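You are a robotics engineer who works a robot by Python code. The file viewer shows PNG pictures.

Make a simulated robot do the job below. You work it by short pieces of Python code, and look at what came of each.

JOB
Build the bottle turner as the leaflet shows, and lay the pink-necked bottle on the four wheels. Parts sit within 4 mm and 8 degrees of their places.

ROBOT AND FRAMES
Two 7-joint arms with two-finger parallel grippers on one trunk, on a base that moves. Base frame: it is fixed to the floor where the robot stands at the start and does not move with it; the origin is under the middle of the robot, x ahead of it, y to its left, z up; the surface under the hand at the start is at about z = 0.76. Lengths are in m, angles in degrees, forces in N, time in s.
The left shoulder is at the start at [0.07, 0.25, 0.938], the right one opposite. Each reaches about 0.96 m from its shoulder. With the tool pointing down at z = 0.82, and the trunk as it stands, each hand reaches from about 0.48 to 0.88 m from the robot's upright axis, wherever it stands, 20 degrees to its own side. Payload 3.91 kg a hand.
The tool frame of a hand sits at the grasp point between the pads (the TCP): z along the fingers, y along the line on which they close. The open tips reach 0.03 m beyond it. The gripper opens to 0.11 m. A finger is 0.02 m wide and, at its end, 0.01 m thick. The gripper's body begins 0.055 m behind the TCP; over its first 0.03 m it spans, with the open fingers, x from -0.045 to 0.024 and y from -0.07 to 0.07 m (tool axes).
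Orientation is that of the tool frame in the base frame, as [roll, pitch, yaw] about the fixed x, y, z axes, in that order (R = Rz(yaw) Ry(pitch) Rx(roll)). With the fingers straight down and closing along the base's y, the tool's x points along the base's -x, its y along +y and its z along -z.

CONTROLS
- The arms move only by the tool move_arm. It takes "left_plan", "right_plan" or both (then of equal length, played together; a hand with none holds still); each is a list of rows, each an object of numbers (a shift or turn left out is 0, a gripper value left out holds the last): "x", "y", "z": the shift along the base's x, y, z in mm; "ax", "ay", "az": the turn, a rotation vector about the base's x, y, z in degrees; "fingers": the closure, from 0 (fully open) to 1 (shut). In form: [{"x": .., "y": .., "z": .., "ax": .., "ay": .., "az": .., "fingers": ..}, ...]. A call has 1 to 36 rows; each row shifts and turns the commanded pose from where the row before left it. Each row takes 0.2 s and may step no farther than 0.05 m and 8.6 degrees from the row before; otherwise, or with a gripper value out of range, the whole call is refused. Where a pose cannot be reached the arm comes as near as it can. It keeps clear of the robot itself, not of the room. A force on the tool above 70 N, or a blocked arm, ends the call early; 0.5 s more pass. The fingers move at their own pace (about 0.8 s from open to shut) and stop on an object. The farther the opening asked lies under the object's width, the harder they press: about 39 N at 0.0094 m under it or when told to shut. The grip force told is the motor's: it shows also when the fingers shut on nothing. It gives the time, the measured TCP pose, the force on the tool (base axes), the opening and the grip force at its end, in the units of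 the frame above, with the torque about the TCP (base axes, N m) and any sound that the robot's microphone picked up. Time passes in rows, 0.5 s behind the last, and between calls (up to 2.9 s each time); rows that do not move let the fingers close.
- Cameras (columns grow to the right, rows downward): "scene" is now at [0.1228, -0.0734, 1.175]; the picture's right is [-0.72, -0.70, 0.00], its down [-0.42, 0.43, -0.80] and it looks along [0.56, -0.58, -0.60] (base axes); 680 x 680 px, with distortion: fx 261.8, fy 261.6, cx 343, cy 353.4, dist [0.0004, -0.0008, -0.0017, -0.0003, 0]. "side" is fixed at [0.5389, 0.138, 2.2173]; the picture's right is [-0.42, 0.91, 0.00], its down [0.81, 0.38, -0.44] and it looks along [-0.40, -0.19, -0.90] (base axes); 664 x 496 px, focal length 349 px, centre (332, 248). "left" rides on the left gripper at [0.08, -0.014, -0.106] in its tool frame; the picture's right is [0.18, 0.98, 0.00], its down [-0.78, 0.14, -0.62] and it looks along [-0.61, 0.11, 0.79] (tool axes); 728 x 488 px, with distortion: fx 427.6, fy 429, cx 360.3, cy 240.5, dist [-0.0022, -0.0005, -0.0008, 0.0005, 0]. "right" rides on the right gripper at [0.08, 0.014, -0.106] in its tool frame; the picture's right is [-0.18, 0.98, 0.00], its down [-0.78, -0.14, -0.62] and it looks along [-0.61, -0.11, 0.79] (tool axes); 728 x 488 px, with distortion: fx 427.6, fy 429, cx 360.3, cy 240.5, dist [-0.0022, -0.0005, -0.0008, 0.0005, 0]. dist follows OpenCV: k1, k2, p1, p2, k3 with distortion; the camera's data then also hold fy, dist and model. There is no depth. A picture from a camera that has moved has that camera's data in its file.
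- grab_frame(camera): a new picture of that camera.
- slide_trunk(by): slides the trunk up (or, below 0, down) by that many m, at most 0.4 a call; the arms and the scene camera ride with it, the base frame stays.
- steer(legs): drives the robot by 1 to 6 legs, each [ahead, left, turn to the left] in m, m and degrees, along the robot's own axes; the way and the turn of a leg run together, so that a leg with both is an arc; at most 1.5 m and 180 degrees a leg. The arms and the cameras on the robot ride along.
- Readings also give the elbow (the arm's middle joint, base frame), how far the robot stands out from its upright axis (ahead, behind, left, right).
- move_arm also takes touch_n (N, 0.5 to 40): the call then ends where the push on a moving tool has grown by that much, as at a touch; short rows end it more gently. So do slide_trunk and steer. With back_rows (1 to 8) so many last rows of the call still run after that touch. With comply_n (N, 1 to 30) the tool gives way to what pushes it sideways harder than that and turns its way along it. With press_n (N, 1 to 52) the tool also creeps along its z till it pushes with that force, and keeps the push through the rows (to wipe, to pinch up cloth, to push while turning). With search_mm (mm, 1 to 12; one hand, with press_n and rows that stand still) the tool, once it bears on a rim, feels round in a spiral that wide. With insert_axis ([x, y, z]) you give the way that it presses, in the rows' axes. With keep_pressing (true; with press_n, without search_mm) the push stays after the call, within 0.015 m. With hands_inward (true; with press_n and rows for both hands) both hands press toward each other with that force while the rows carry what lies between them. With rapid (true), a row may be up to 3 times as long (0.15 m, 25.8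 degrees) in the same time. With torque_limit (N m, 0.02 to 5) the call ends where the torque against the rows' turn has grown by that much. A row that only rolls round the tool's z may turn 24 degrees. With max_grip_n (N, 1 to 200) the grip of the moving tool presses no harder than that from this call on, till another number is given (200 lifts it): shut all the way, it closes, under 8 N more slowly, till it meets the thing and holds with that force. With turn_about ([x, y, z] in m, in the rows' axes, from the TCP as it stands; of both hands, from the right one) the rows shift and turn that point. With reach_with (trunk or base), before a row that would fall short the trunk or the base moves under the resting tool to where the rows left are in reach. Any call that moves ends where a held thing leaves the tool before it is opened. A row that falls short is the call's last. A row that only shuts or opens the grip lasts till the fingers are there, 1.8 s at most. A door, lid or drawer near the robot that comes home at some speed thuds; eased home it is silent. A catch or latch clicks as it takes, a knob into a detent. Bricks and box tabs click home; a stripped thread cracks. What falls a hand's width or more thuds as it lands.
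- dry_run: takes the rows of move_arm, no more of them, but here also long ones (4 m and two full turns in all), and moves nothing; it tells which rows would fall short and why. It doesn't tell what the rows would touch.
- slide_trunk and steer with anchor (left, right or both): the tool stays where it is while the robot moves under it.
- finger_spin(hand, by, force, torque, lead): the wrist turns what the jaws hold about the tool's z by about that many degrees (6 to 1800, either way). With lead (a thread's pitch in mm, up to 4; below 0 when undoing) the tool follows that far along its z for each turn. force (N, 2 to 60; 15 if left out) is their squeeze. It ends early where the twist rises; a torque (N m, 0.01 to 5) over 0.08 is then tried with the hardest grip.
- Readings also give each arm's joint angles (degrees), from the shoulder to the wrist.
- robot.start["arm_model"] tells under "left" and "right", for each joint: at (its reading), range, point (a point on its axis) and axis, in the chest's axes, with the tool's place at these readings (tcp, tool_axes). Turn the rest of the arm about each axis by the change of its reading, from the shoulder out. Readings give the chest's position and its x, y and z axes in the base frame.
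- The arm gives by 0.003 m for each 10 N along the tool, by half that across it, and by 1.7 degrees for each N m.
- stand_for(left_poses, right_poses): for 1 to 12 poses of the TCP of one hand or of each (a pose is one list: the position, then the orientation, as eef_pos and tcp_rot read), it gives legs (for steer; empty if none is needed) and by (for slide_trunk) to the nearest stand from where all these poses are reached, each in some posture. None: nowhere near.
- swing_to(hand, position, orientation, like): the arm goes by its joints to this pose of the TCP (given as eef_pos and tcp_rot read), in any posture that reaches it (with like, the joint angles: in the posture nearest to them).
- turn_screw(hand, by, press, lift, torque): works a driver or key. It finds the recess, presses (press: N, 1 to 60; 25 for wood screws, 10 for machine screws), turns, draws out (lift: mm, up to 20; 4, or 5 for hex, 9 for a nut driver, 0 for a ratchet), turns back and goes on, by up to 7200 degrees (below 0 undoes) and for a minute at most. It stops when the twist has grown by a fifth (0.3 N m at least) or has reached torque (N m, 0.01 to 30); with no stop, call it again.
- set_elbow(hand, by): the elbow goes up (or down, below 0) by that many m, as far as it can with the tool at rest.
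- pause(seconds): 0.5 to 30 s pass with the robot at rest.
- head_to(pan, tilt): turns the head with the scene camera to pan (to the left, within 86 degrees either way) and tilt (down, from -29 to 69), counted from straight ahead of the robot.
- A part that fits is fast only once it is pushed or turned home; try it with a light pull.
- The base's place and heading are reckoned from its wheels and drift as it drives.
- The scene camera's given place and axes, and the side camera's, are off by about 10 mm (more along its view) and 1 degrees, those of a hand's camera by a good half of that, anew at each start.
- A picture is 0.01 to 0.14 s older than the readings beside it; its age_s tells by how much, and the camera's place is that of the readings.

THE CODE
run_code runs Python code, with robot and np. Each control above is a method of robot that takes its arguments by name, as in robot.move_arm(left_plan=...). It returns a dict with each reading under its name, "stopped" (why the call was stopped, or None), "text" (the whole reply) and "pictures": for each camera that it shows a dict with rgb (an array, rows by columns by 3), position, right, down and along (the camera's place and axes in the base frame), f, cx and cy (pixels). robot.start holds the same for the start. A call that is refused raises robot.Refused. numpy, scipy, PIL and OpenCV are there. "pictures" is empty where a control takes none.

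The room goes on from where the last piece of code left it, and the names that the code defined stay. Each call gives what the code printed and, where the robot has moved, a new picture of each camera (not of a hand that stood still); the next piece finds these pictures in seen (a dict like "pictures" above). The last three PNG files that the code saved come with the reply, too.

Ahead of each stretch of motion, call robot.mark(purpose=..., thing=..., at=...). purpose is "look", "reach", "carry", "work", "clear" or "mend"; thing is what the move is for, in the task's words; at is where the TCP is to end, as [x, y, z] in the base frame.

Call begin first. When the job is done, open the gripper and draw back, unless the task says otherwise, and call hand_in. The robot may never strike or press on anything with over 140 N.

Request:
begin()

```text
The code runs in /workdir/runs/start0.
clock: 0.0
left_eef_pos: [0.4207, -0.0522, 1.0129]
left_tcp_rot: [179.9, -0.1, 180.0]
left_ft_force: [-0.1, -0.3, 0.2]
left_torque: [0.01, -0.01, 0.03]
left_opening: 0.1101
left_grip_force: 0.1
left_joint angles: [103.7, 6.7, -62.9, 98.9, 109.5, -115.2, 99.9]
left_elbow: [0.4552, 0.2788, 1.0411]
right_eef_pos: [0.3883, -0.4283, 1.0795]
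right_tcp_rot: [179.9, -0.1, 180.0]
right_ft_force: [0.0, 0.2, -0.1]
right_torque: [0.01, 0.01, 0.0]
right_opening: 0.1098
right_grip_force: 0.0
right_joint angles: [169.7, 67.3, -131.3, 107.1, -54.3, 115.3, -142.7]
right_elbow: [0.1131, -0.6138, 1.1015]
trunk travel left (down, up): [-0.373, 0.567]
robot x, y, heading: [-0.0016, 0.0031, -0.1]
stands out: [0.529, 0.29, 0.346, 0.697]
chest position: [0.003, -0.0013, 0.9378]
chest axes: [[1.0, 0.0, -0.0031], [0.0, 1.0, 0.0018], [0.0031, -0.0018, 1.0]]
head pan, tilt: [-45.9, 36.4]
at 0 s; pictures: scene, right, left, side
```

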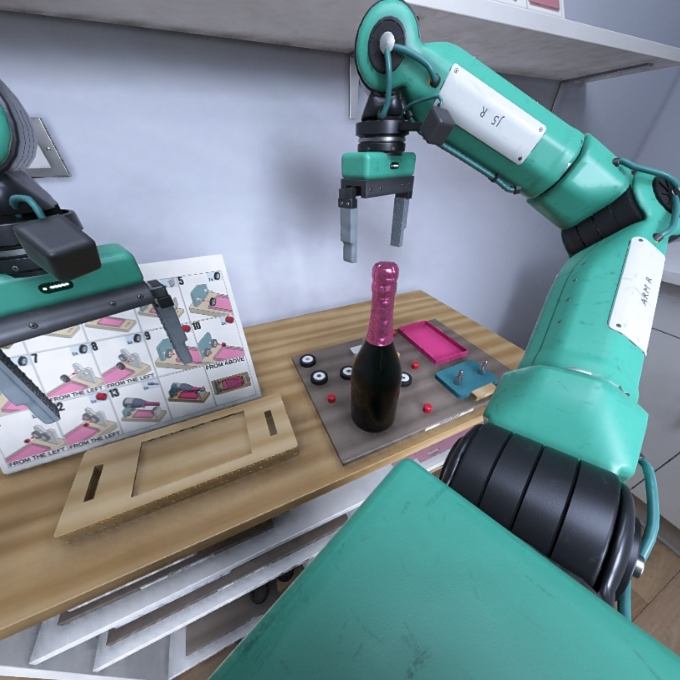

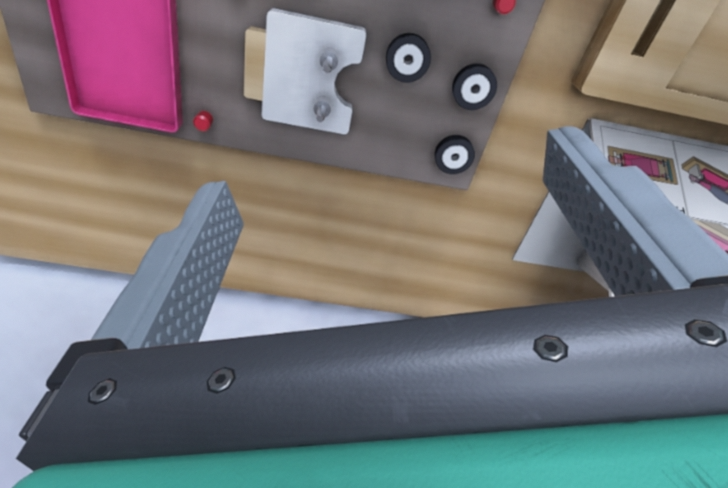

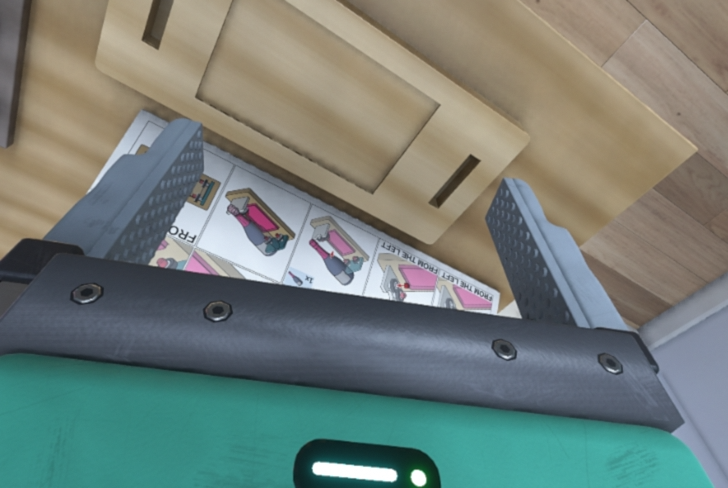

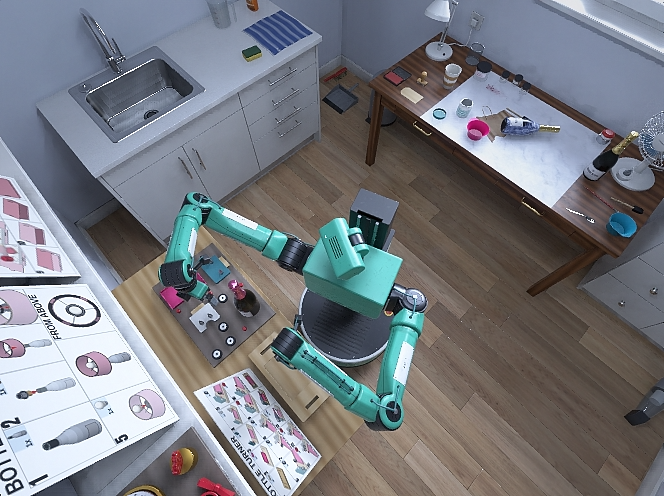

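```python
from PIL import Image
import cv2, os
print(os.getcwd())
print(robot.start.keys())
P=robot.start['pictures']
for k,v in P.items():
    print(k,{a:b for a,b in v.items() if a!='rgb'}, v['rgb'].shape)
def crop(pic,box,s,name):
    im=Image.fromarray(pic['rgb'] if isinstance(pic,dict) else pic).crop(box)
    im=im.resize((int(im.width*s),int(im.height*s)),Image.LANCZOS); im.save(name)
crop(P['scene'],(0,240,280,560),4,'a.png')
crop(P['scene'],(280,240,520,480),5,'b.png')
crop(P['side'],(140,230,360,496),5,'c.png')
print(robot.start['arm_model'])
```

```text
/workdir/runs/start0
dict_keys(['stopped', 'text', 'clock', 'left_eef_pos', 'left_tcp_rot', 'left_ft_force', 'left_torque', 'left_opening', 'left_grip_force', 'left_joint angles', 'left_elbow', 'right_eef_pos', 'right_tcp_rot', 'right_ft_force', 'right_torque', 'right_opening', 'right_grip_force', 'right_joint angles', 'right_elbow', 'trunk travel left (down, up)', 'robot x, y, heading', 'stands out', 'chest position', 'chest axes', 'head pan, tilt', 'pictures', 'arm_model'])
scene {'position': array([ 0.1228, -0.0734,  1.175 ]), 'right': array([-0.7177, -0.6963,  0.001 ]), 'down': array([-0.416 ,  0.4277, -0.8025]), 'along': array([ 0.5584, -0.5764, -0.5966]), 'f': 261.8, 'cx': 343.0, 'cy': 353.4, 'fy': 261.6, 'dist': array([ 0.0004, -0.0008, -0.0017, -0.0003,  0.    ]), 'model': 'radial', 'age_s': 0.039} (680, 680, 3)
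right {'position': array([ 0.3075, -0.414 ,  1.184 ]), 'right': array([ 1.779e-01,  9.841e-01, -1.000e-04]), 'down': array([ 0.7761, -0.1402,  0.6148]), 'along': array([ 0.605 , -0.1094, -0.7886]), 'f': 427.6, 'cx': 360.3, 'cy': 240.5, 'fy': 429.0, 'dist': array([-0.0022, -0.0005, -0.0008,  0.0005,  0.    ]), 'model': 'radial', 'age_s': 0.026} (488, 728, 3)
left {'position': array([ 0.3407, -0.0669,  1.1197]), 'right': array([-0.1773,  0.9842,  0.0013]), 'down': array([0.7762, 0.1391, 0.6149]), 'along': array([ 0.605 ,  0.1101, -0.7886]), 'f': 427.6, 'cx': 360.3, 'cy': 240.5, 'fy': 429.0, 'dist': array([-0.0022, -0.0005, -0.0008,  0.0005,  0.    ]), 'model': 'radial', 'age_s': 0.038} (488, 728, 3)
side {'position': array([0.5389, 0.138 , 2.2173]), 'right': array([-0.422 ,  0.9066,  0.    ]), 'down': array([ 0.8127,  0.3782, -0.4433]), 'along': array([-0.4019, -0.1871, -0.8964]), 'f': 348.6, 'cx': 332.0, 'cy': 248.0, 'age_s': 0.021} (496, 664, 3)
{'left': {'at': [103.66, 6.67, -62.89, 98.89, 109.49, -115.16, 99.88], 'range': [[-66.0, 170.0], [-23.0, 147.0], [-147.0, 147.0], [2.0, 144.0], [-164.0, 164.0], [-115.0, 115.0], [-172.0, 172.0]], 'point': [[0.0671, 0.1761, 0.0002], [0.0671, 0.2517, 0.0001], [0.1829, 0.2657, 0.0286], [0.4527, 0.2806, 0.1044], [0.4531, 0.1748, 0.161], [0.4135, -0.0493, 0.2683], [0.4138, -0.0495, 0.2133]], 'axis': [[0.0, -1.0, 0.0018], [-0.2391, 0.0017, 0.971], [-0.9644, -0.1166, -0.2373], [0.2643, -0.4542, -0.8508], [0.1575, 0.8907, -0.4265], [-0.9851, 0.1716, -0.0055], [-0.0051, 0.0025, 1.0]], 'slides': [False, False, False, False, False, False, False], 'tcp': [0.4144, -0.0498, 0.0783], 'tool_axes': [[-1.0, 0.0001, -0.0051], [0.0001, 1.0, -0.0025], [0.0051, -0.0025, -1.0]]}, 'right': {'at': [169.74, 67.27, -131.25, 107.07, -54.29, 115.32, -142.71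], 'range': [[-66.0, 170.0], [-23.0, 147.0], [-147.0, 147.0], [2.0, 144.0], [-164.0, 164.0], [-115.0, 115.0], [-172.0, 172.0]], 'point': [[0.0671, -0.1727, 0.0008], [0.0671, -0.2483, 0.001], [0.0752, -0.3589, 0.0468], [0.1096, -0.6112, 0.1651], [0.2003, -0.562, 0.2266], [0.3806, -0.4239, 0.3347], [0.3809, -0.424, 0.2797]], 'axis': [[0.0, -1.0, 0.0018], [0.9846, -0.0003, -0.1751], [0.0676, -0.9217, 0.3821], [-0.6338, 0.2561, 0.7299], [0.7168, 0.5492, 0.4296], [-0.6061, 0.7954, -0.0056], [0.0052, -0.0031, -1.0]], 'slides': [False, False, False, False, False, False, False], 'tcp': [0.3816, -0.4244, 0.1447], 'tool_axes': [[-1.0, -0.0003, -0.0052], [-0.0003, 1.0, -0.0031], [0.0052, -0.0031, -1.0]]}}
at 0 s; pictures: a.png, b.png, c.png
```

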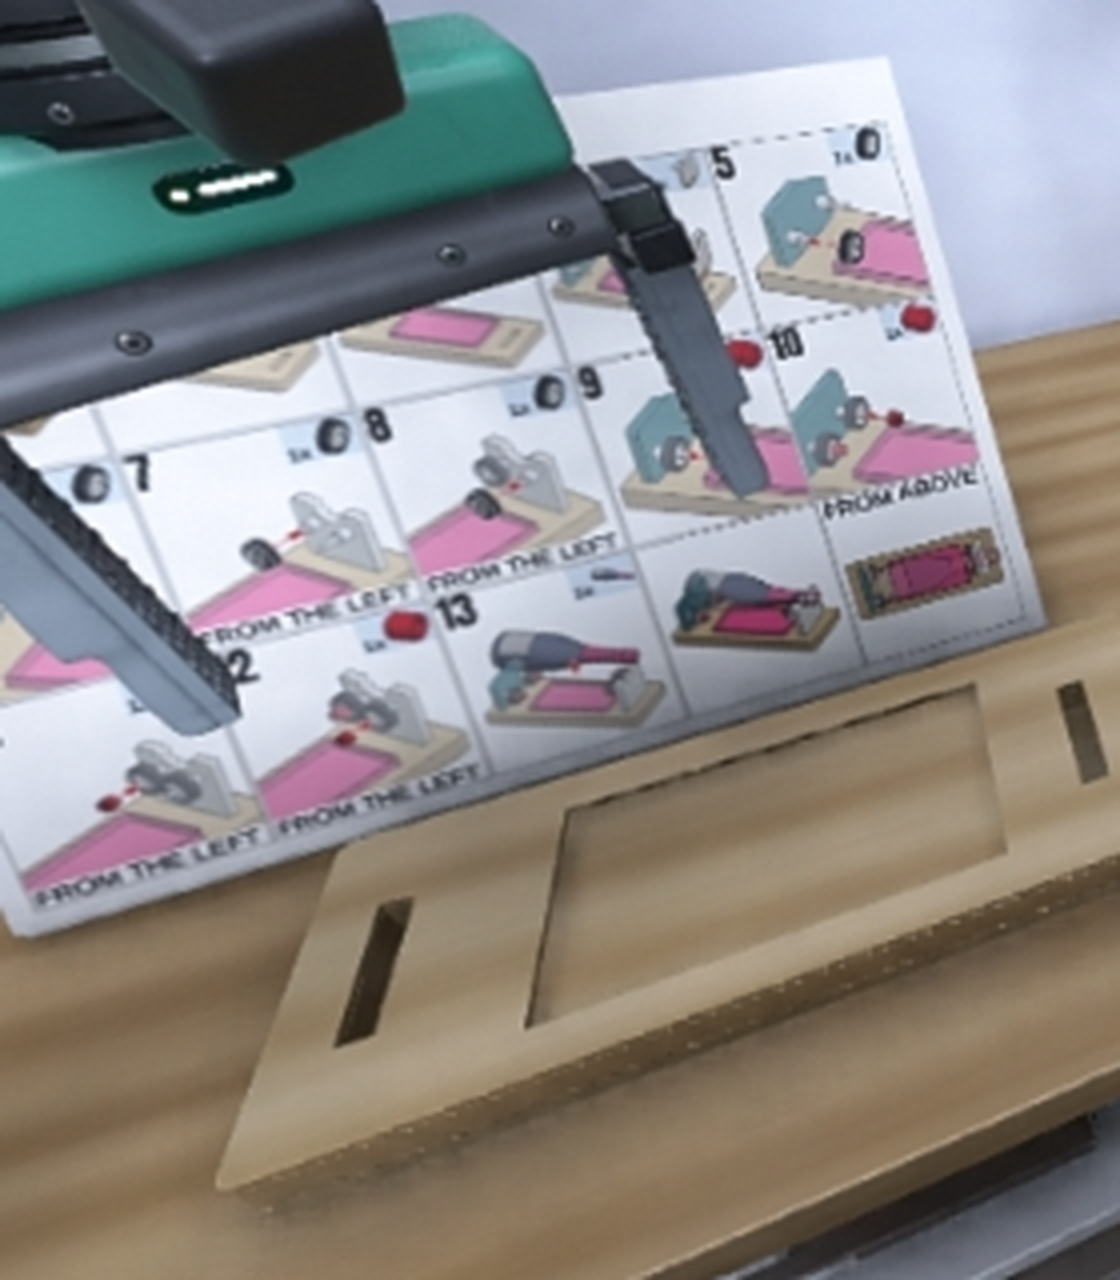

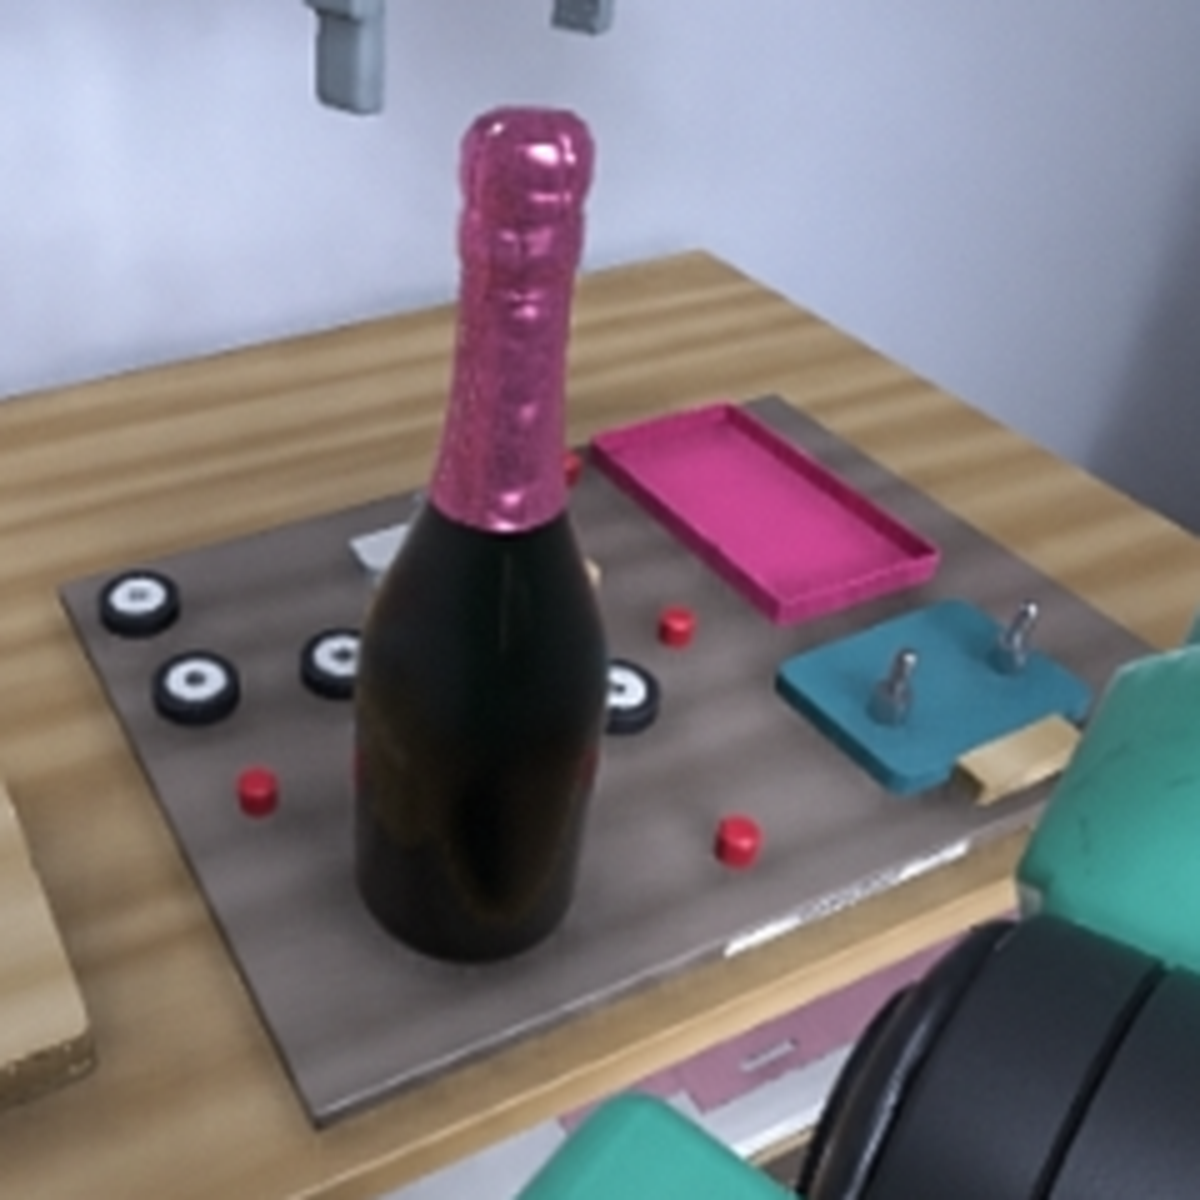

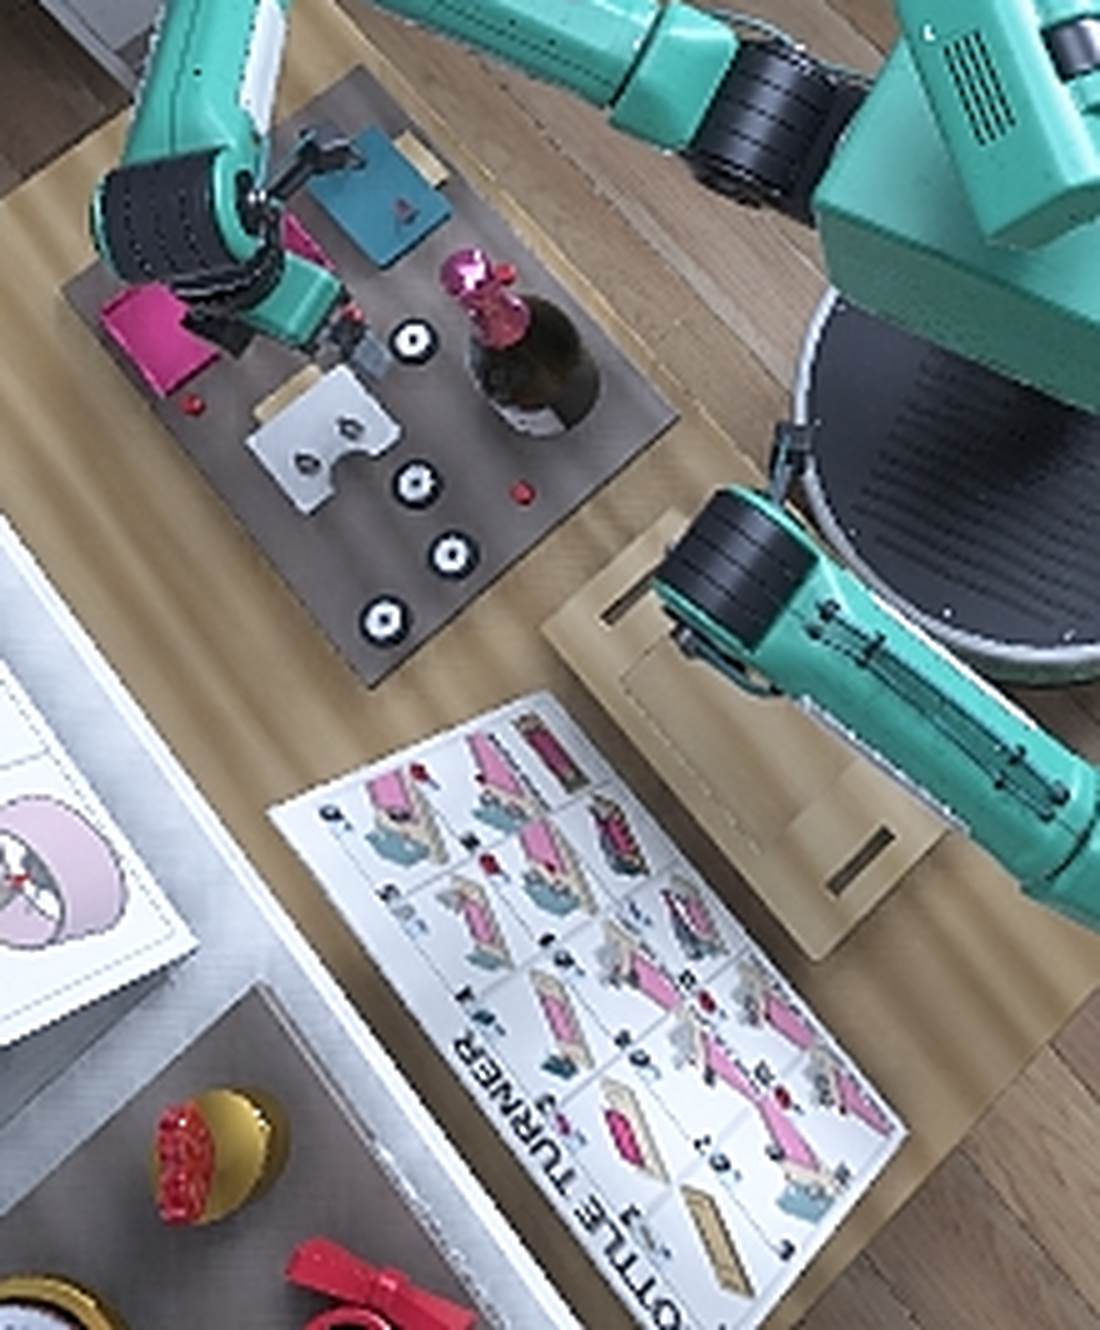

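```python
from scipy.spatial.transform import Rotation as Rot
from PIL import ImageDraw
def camR(p): return np.stack([p['right'],p['down'],p['along']],1).astype(float)
def camK(p): return np.array([[p['f'],0,p['cx']],[0,p.get('fy',p['f']),p['cy']],[0,0,1.]])
def camD(p): return np.array(p.get('dist',np.zeros(5)),float)
def proj(p,X):
    X=np.asarray(X,float); sh=X.shape[:-1]
    Y=(X.reshape(-1,3)-p['position'])@camR(p)
    x=Y[:,0]/Y[:,2]; y=Y[:,1]/Y[:,2]; k1,k2,p1,p2,k3=camD(p); r2=x*x+y*y
    r2c=np.minimum(r2,4)
    rad=1+k1*r2c+k2*r2c*r2c
    xd=x*rad+2*p1*x*y+p2*(r2+2*x*x); yd=y*rad+p1*(r2+2*y*y)+2*p2*x*y
    K=camK(p); uv=np.stack([K[0,0]*xd+K[0,2],K[1,1]*yd+K[1,2]],1)
    uv[Y[:,2]<=0.001]=-1e4
    return uv.reshape(sh+(2,))
def ray(p,uv):
    n=cv2.undistortPoints(np.array([[uv]],float),camK(p),camD(p))[0,0]
    d=camR(p)@np.array([n[0],n[1],1]); return d/np.linalg.norm(d)
def onz(p,uv,z):
    d=ray(p,uv); o=np.array(p['position']); return o+d*(z-o[2])/d[2]
def tri(obs):
    A=np.zeros((3,3));b=np.zeros(3)
    for p,uv in obs:
        d=ray(p,uv);M=np.eye(3)-np.outer(d,d);A+=M;b+=M@np.array(p['position'])
    X=np.linalg.solve(A,b)
    return X,[np.round(proj(p,X)-uv,1) for p,uv in obs]
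def ortho(p,xr,yr,z,res=0.001,name=None,grid=0.05):
    # up = +x, left = +y
    xs=np.arange(xr[1],xr[0],-res); ys=np.arange(yr[1],yr[0],-res)
    X=np.stack(np.broadcast_arrays(xs[:,None],ys[None,:],z),-1)
    uv=proj(p,X).astype(np.float32)
    im=Image.fromarray(cv2.remap(p['rgb'],uv[...,0],uv[...,1],cv2.INTER_CUBIC))
    d=ImageDraw.Draw(im,'RGBA')
    if grid:
        for x in np.arange(np.ceil(xr[0]/grid)*grid,xr[1],grid):
            r=(xr[1]-x)/res; d.line([(0,r),(im.width,r)],fill=(0,255,255,70)); d.text((2,r),'%.2f'%x,fill=(255,255,0,255))
        for y in np.arange(np.ceil(yr[0]/grid)*grid,yr[1],grid):
            c=(yr[1]-y)/res; d.line([(c,0),(c,im.height)],fill=(0,255,255,70)); d.text((c,2),'%.2f'%y,fill=(255,255,0,255))
    if name: im.save(name)
    return im
np.set_printoptions(precision=4,suppress=True,linewidth=160)
P0=robot.start['pictures']
ortho(P0['side'],(-0.1,1.0),(-1.0,0.5),0.765,0.001,'a.png')
ortho(P0['scene'],(-0.1,1.0),(-1.0,0.5),0.765,0.001,'b.png')
print(tri([(P0['scene'],(308,359)),(P0['right'],(455,156)),(P0['side'],(140+385/5,230+620/5))]))
print(tri([(P0['scene'],(319,375.6)),(P0['right'],(475,88)),(P0['side'],(140+452/5,230+554/5))]))
print('bottle top',tri([(P0['scene'],(385.5,266)),(P0['side'],(140+464/5,230+272/5))]))
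print('leaflet top right',tri([(P0['scene'],(222,254.5)),(P0['side'],(140+268/5,230+808/5))]))
print('leaflet bottom right',tri([(P0['scene'],(262,396)),(P0['side'],(140+548/5,230+692/5)),(P0['left'],(141,110)),(P0['right'],(591,119))]))
print('leaflet bottom left',tri([(P0['scene'],(5,473)),(P0['side'],(140+908/5,230+1132/5))]))
```

```text
(array([ 0.5147, -0.3625,  0.805 ]), [array([ 0.3, -1.2]), array([-5.2,  3.1]), array([2.1, 0.2])])
(array([ 0.4502, -0.3414,  0.8077]), [array([ 1.1, -1.6]), array([-4.3,  2.9]), array([1.9, 0.4])])
bottle top (array([ 0.3057, -0.3483,  1.0717]), [array([ 6.4, -2.7]), array([0.7, 2.3])])
leaflet top right (array([ 0.6508, -0.2885,  1.0274]), [array([ 2.3, -1.1]), array([1.1, 1.1])])
leaflet bottom right (array([ 0.5061, -0.2261,  0.7826]), [array([-1.6,  1.3]), array([ 1.8, -0.2]), array([-9.3,  6. ]), array([-4.3, -1.3])])
leaflet bottom left (array([0.6609, 0.1486, 0.7712]), [array([-3.8,  2.6]), array([-1.3, -0.1])])
at 0 s; pictures: a.png, b.png
```

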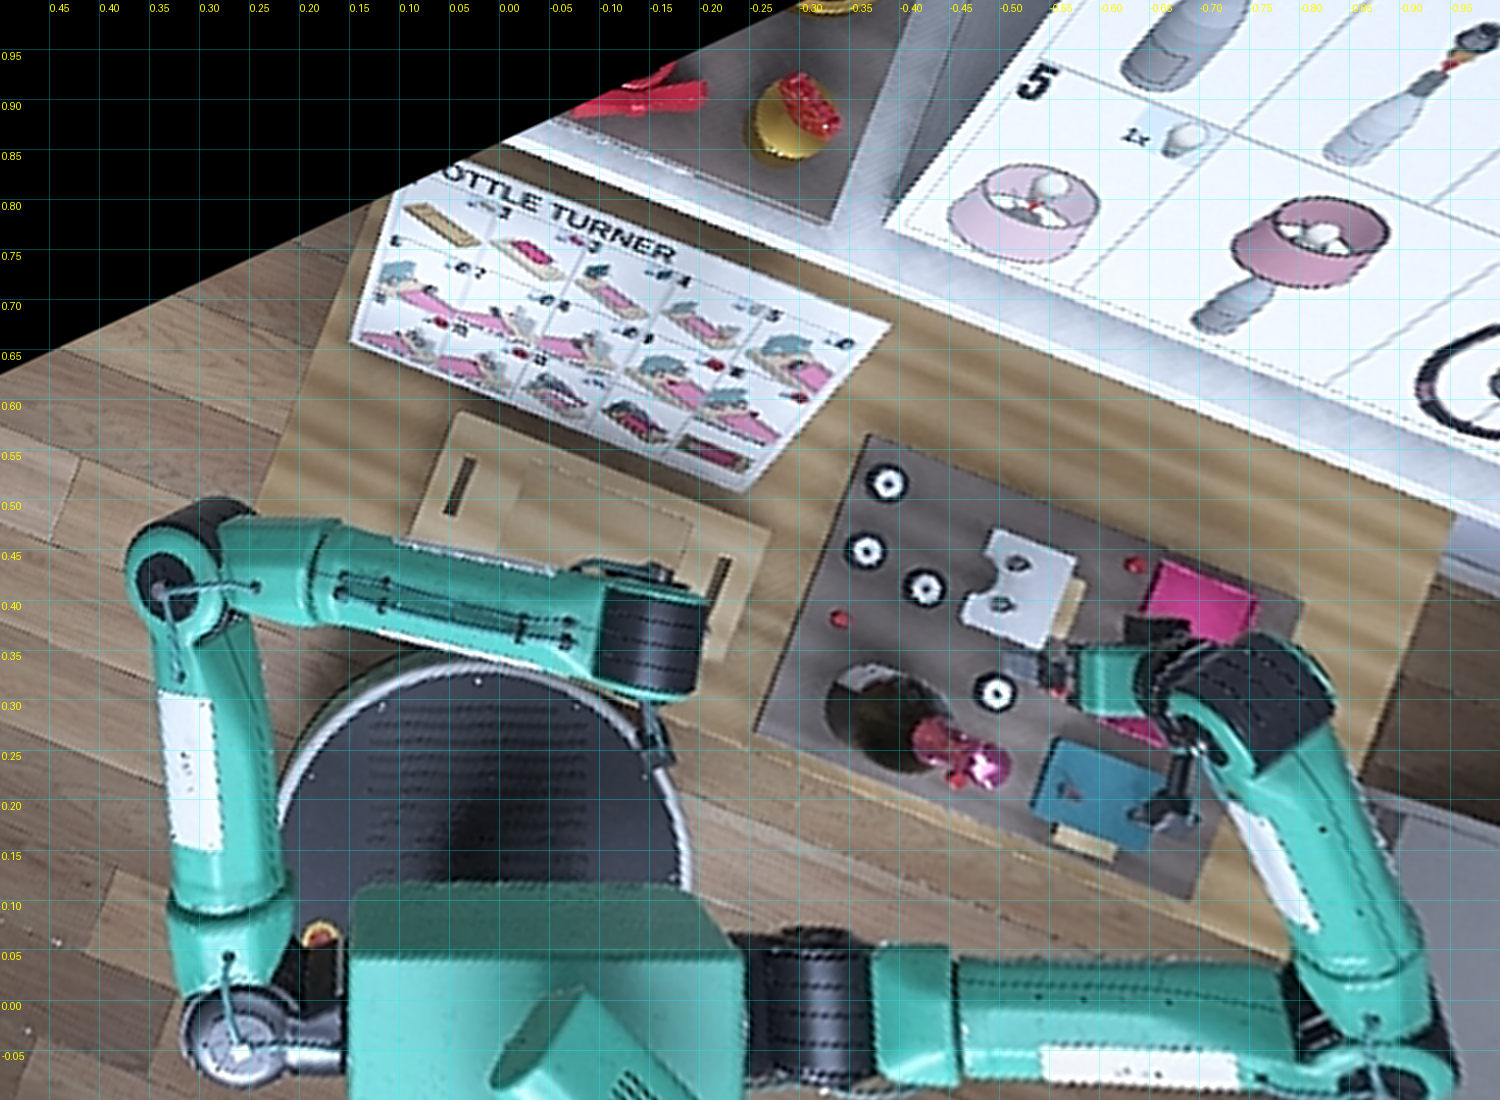

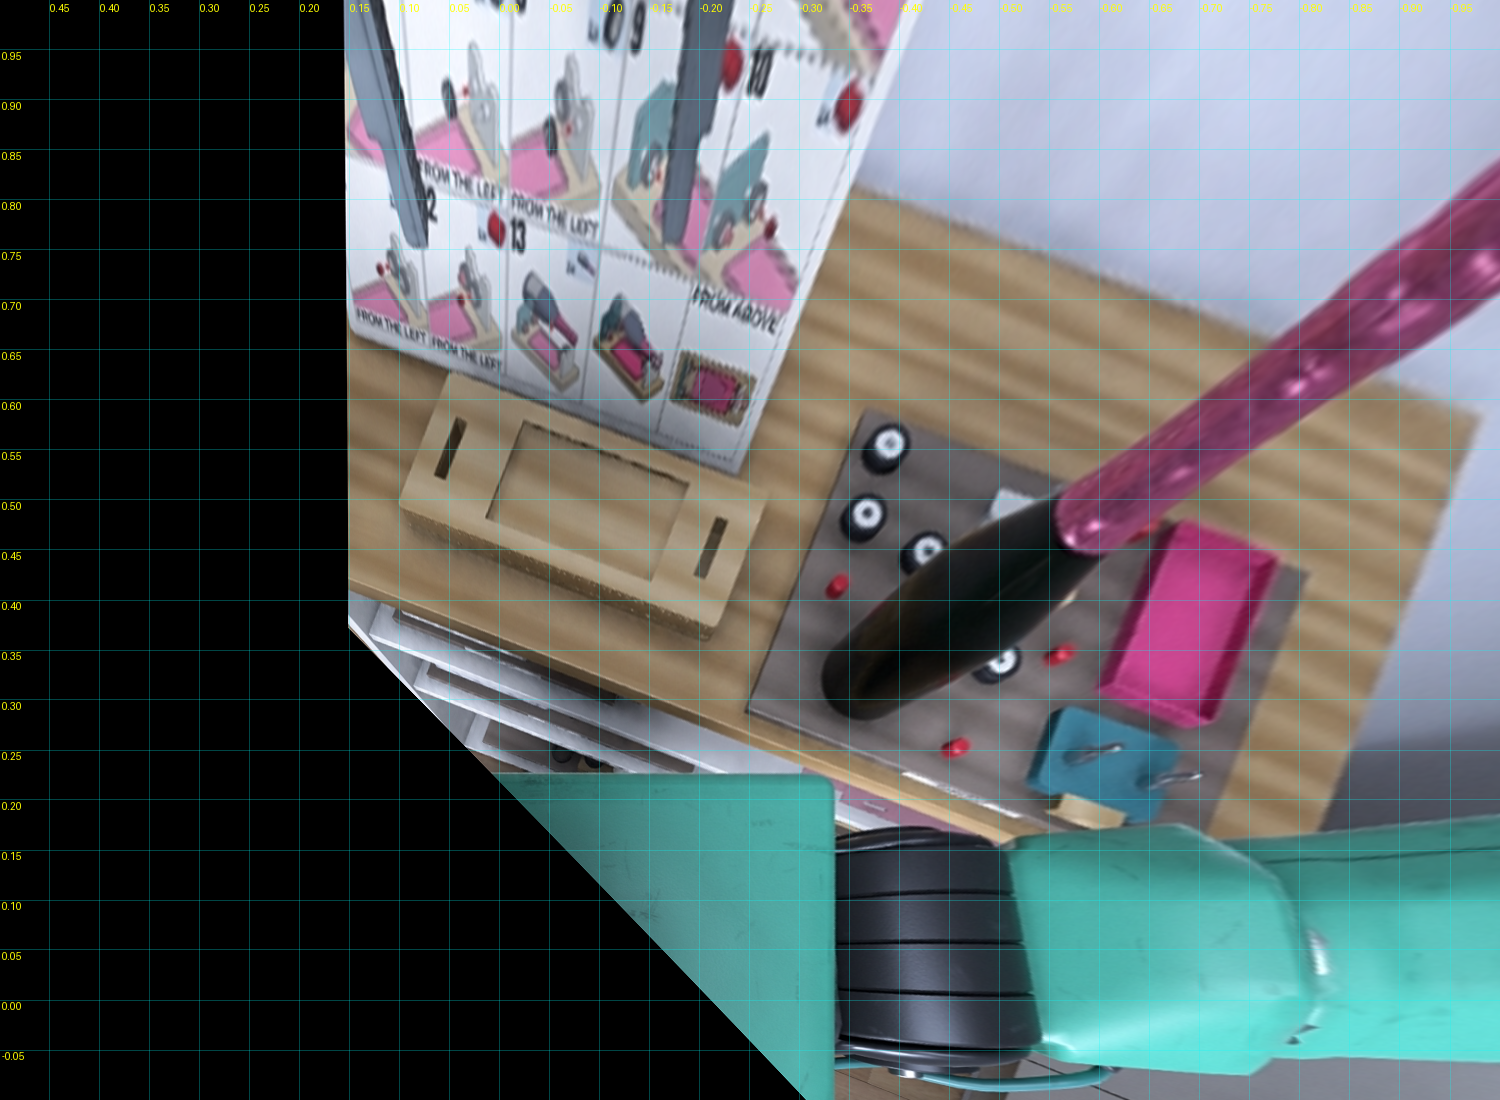

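```python
def grab(cam,n=1):
    ps=[robot.grab_frame(camera=cam)['pictures'][cam] for i in range(n)]
    p=dict(ps[-1]); p['rgb']=np.mean([q['rgb'] for q in ps],0).round().astype(np.uint8); return p
r=robot.grab_frame(camera='scene'); print(r.keys()); print(r['text'])
S0={c:grab(c,4) for c in ['scene','side','left','right']}
def rect(p,quad,W,H,name):
    M=cv2.getPerspectiveTransform(np.float32(quad),np.float32([[0,0],[W,0],[W,H],[0,H]]))
    Image.fromarray(cv2.warpPerspective(p['rgb'],M,(W,H),flags=cv2.INTER_LANCZOS4)).save(name)
rect(S0['side'],[(280.5,506),(193.6,391.6),(249.6,368.4),(321.6,456.4)],1400,1000,'a.png')
Image.fromarray(S0['left']['rgb'][::-1,::-1]).resize((1456,976),Image.LANCZOS).save('b.png')
Image.fromarray(S0['right']['rgb'][::-1,::-1]).resize((1456,976),Image.LANCZOS).save('c.png')
```

```text
dict_keys(['stopped', 'text', 'taken', 'pictures'])
taken
at 0 s; pictures: a.png, b.png, c.png
```

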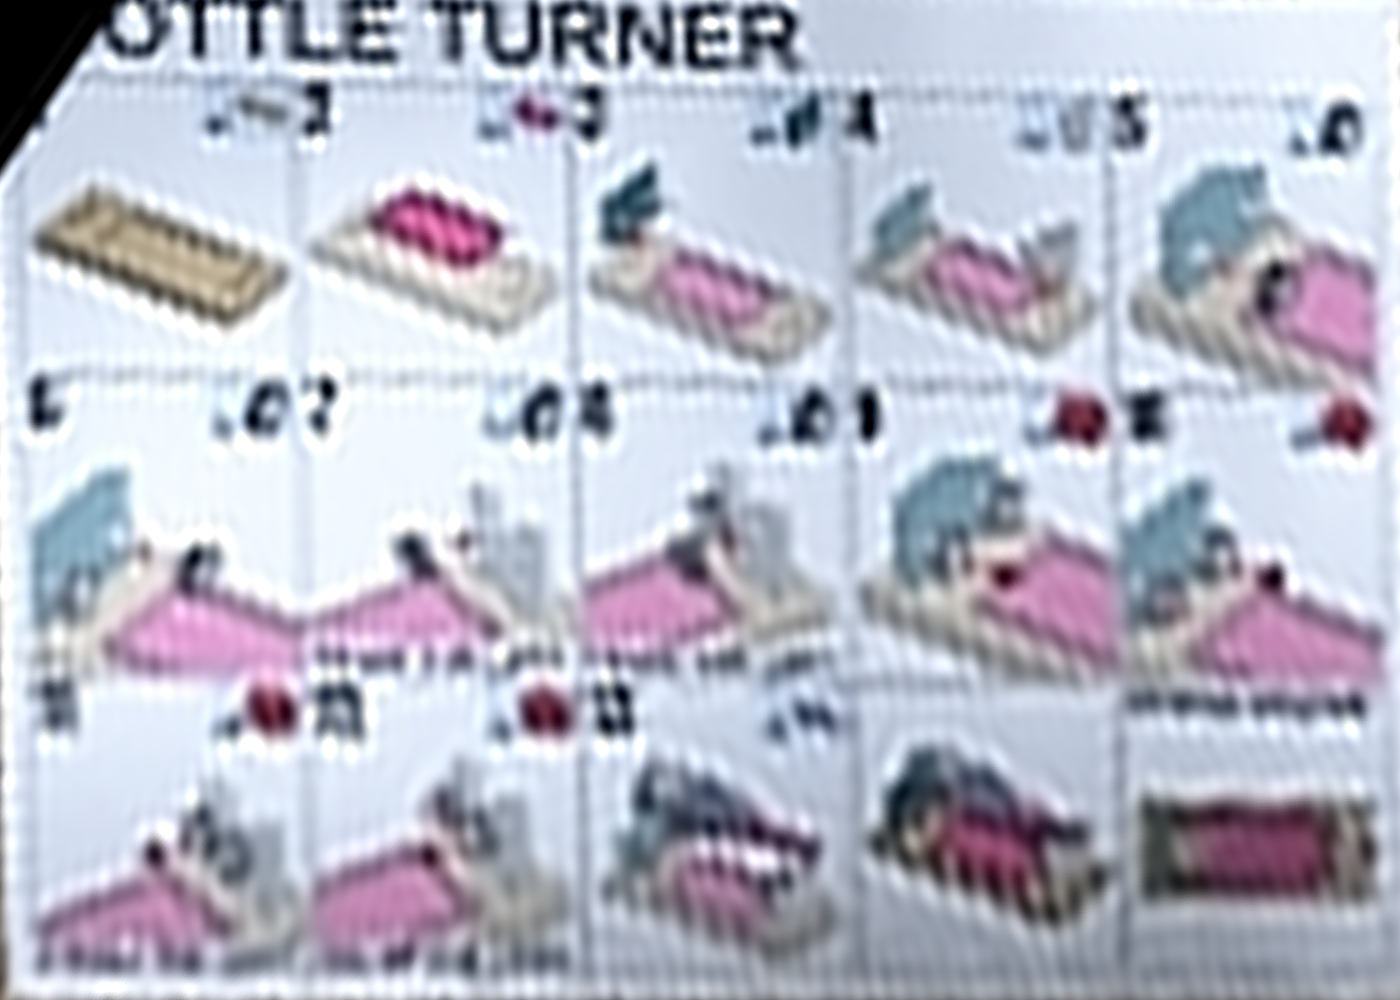

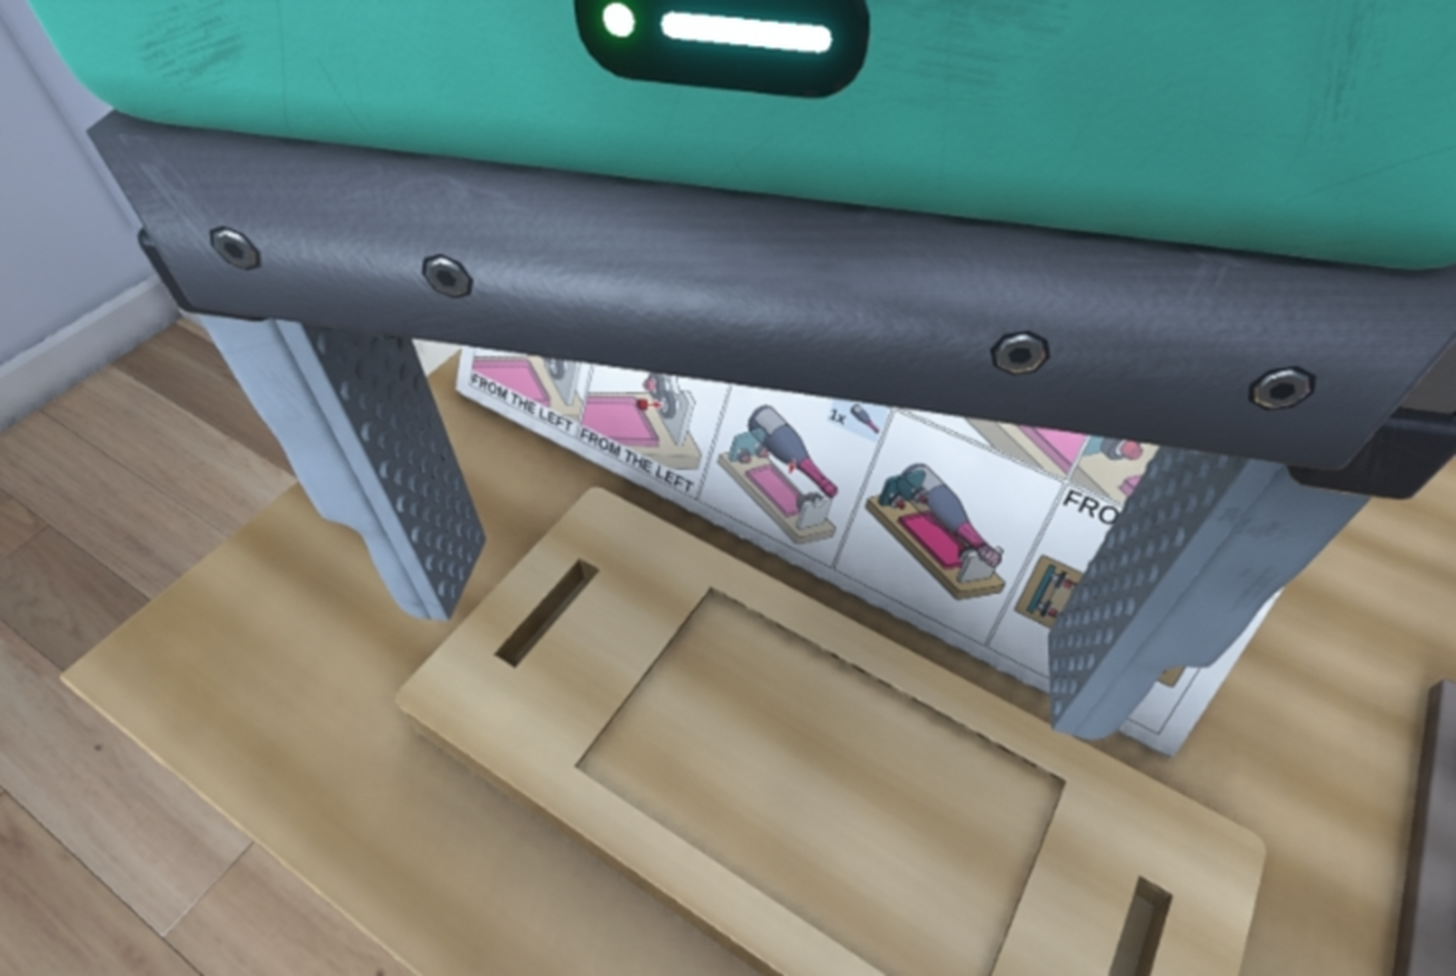

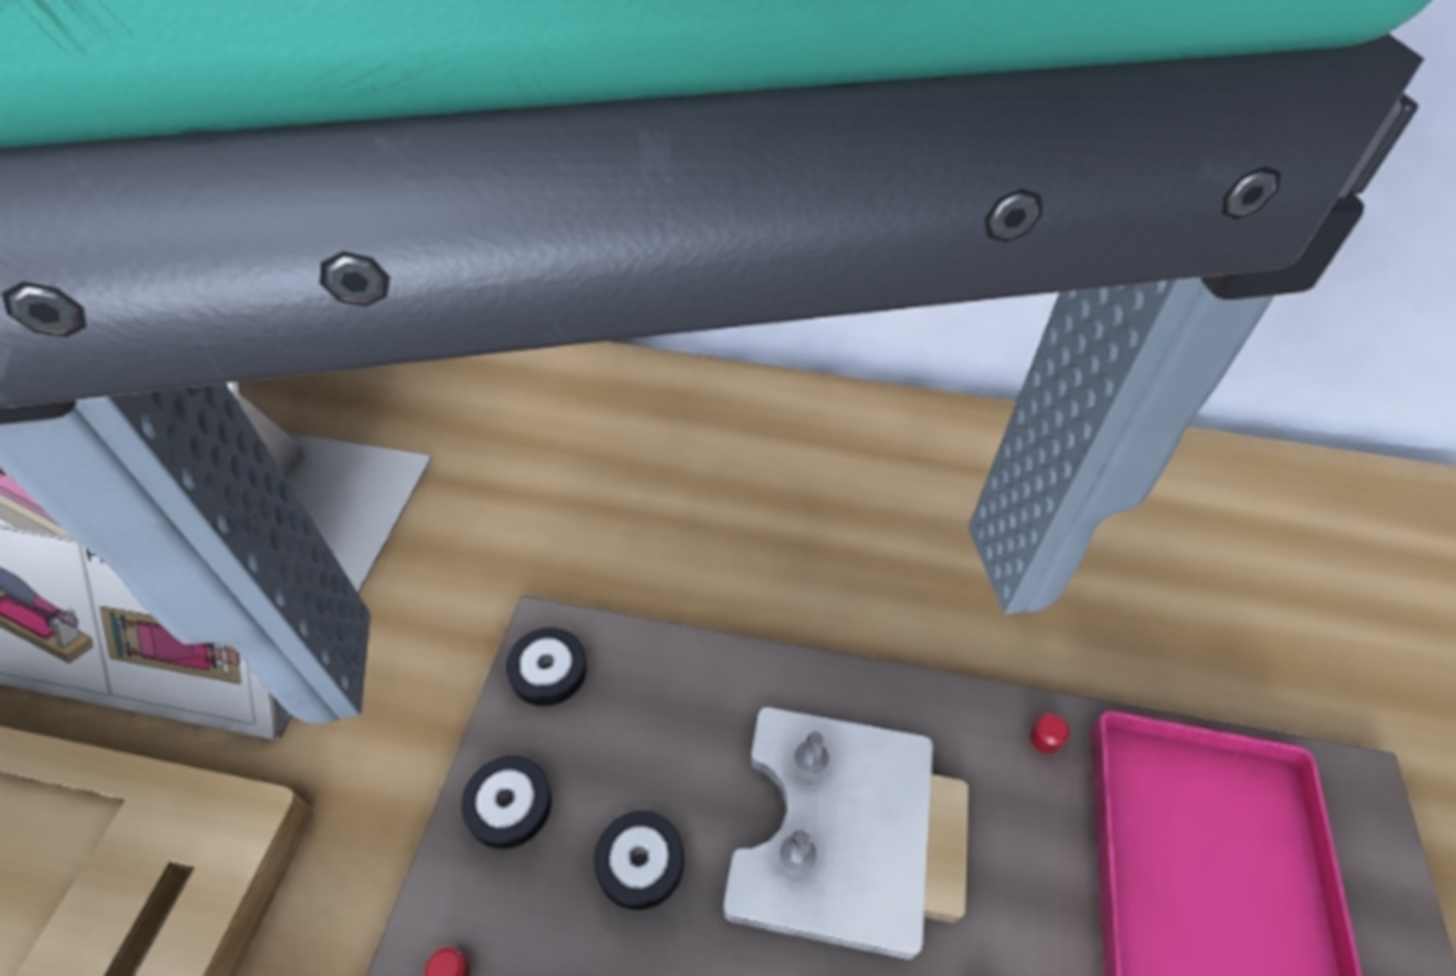

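```python
AM=robot.start['arm_model']
def fk(hand,q,chest=None,cax=None):
    m=AM[hand]; R=np.eye(3); t=np.zeros(3); pts=[];axs=[]
    for i in range(7):
        p=np.array(m['point'][i]); a=np.array(m['axis'][i]); a=a/np.linalg.norm(a)
        pts.append(R@p+t); axs.append(R@a)
        Ri=Rot.from_rotvec(a*np.radians(q[i]-m['at'][i])).as_matrix()
        t=R@(p-Ri@p)+t; R=R@Ri
    tcp=R@np.array(m['tcp'])+t; TR=R@np.array(m['tool_axes']).T
    pts=np.array(pts);axs=np.array(axs)
    if chest is not None:
        C=np.eye(3) if cax is None else np.array(cax).T
        return C@tcp+chest,C@TR,pts@C.T+chest,axs@C.T
    return tcp,TR,pts,axs
st=robot.start
for h in ['left','right']:
    t,R,pts,ax=fk(h,st[h+'_joint angles'],np.array(st['chest position']),st['chest axes'])
    print(t,st[h+'_eef_pos'],Rot.from_matrix(R).as_euler('xyz',degrees=True)); print(pts)
    print(fk(h,[0]*7))
r=robot.dry_run(right_plan=[dict(x=-20,y=-250,z=0,az=-21),dict(z=-270)])
print(r)
print(robot.stand_for(right_poses=[[0.2,-0.6,0.81,180,0,160],[0.52,0.05,0.85,180,0,160]]))
print(repr(st['left_eef_pos']),repr(st['left_tcp_rot']))
```

```text
[ 0.4177 -0.0509  1.0149] [0.4207, -0.0522, 1.0129] [ 179.994     0.1559 -179.967 ]
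[[ 0.0701  0.1748  0.9381]
 [ 0.0701  0.2504  0.9381]
 [ 0.186   0.2644  0.9664]
 [ 0.4559  0.2793  1.0416]
 [ 0.4565  0.1734  1.098 ]
 [ 0.4173 -0.0509  1.2049]
 [ 0.4174 -0.051   1.1499]]
(array([ 0.0701,  0.25  , -0.9598]), array([[-1.    ,  0.    ,  0.0032],
       [ 0.    ,  1.    , -0.0019],
       [-0.0032, -0.0019, -1.    ]]), array([[ 0.0671,  0.1761,  0.0002],
       [ 0.0671,  0.2517,  0.0001],
       [ 0.0675,  0.2515, -0.12  ],
       [ 0.0884,  0.251 , -0.3999],
       [ 0.0688,  0.2507, -0.5182],
       [ 0.0695,  0.2503, -0.7698],
       [ 0.0698,  0.2502, -0.8248]]), array([[ 0.    , -1.    ,  0.0018],
       [ 1.    , -0.    ,  0.003 ],
       [-0.0031,  0.0018,  1.    ],
       [ 0.0001, -1.    ,  0.0017],
       [-0.0031,  0.0018,  1.    ],
       [ 0.0001, -1.    ,  0.0018],
       [-0.0032,  0.0019,  1.    ]]))
[ 0.3852 -0.426   1.0799] [0.3883, -0.4283, 1.0795] [-179.9376    0.048  -179.9994]
[[ 0.0701 -0.174   0.9381]
 [ 0.0701 -0.2496  0.9381]
 [ 0.0784 -0.3603  0.9837]
 [ 0.1132 -0.6129  1.1012]
 [ 0.2042 -0.5638  1.1624]
 [ 0.385  -0.4259  1.2699]
 [ 0.3851 -0.4259  1.2149]]
(array([ 0.0701, -0.25  , -0.9591]), array([[-1.    ,  0.0001,  0.0031],
       [ 0.0001,  1.    , -0.0017],
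       [-0.0031, -0.0017, -1.    ]]), array([[ 0.0671, -0.1727,  0.0008],
       [ 0.0671, -0.2483,  0.0009],
       [ 0.0675, -0.2486, -0.1191],
       [ 0.0884, -0.249 , -0.3991],
       [ 0.0688, -0.2492, -0.5176],
       [ 0.0696, -0.2496, -0.7691],
       [ 0.0697, -0.2498, -0.8241]]), array([[ 0.    , -1.    ,  0.0018],
       [-1.    ,  0.    , -0.0031],
       [ 0.0031, -0.0018, -1.    ],
       [-0.0001, -1.    ,  0.0018],
       [ 0.0032, -0.0017, -1.    ],
       [-0.0001, -1.    ,  0.0017],
       [ 0.0031, -0.0017, -1.    ]]))
{'stopped': None, 'text': 'right hand would fall short: row 1, 2 (row 1: joint 1, 6 at its end (1 is at the shoulder); short by 0.249 m and 21.0 degrees; another posture of the arm reaches the last pose; with reach_with the robot looks for a place from which the rows are in reach)', 'right hand would fall short': 'row 1, 2 (row 1: joint 1, 6 at its end (1 is at the shoulder); short by 0.249 m and 21.0 degrees; another posture of the arm reaches the last pose; with reach_with the robot looks for a place from which the rows are in reach)', 'pictures': {}}
{'stopped': None, 'text': 'legs: []\nby: 0.0', 'legs': [], 'by': 0.0, 'pictures': {}}
[0.4207, -0.0522, 1.0129] [179.9, -0.1, 180.0]
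at 0 s; pictures: scene, side
```

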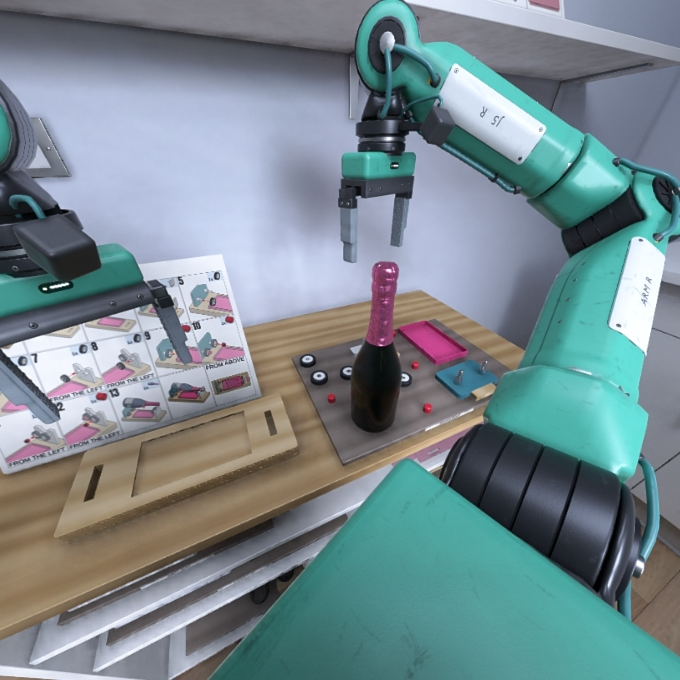

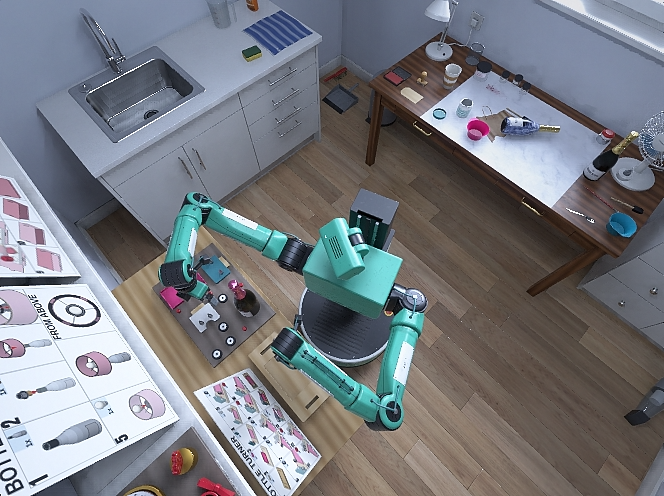

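```python
crop(S0['scene'],(0,0,680,340),2.2,'a.png')
crop(S0['scene'],(0,300,200,480),7,'b.png')
crop(S0['side'],(0,120,440,496),3,'c.png')
```

```text
at 0 s; pictures: a.png, b.png, c.png
```

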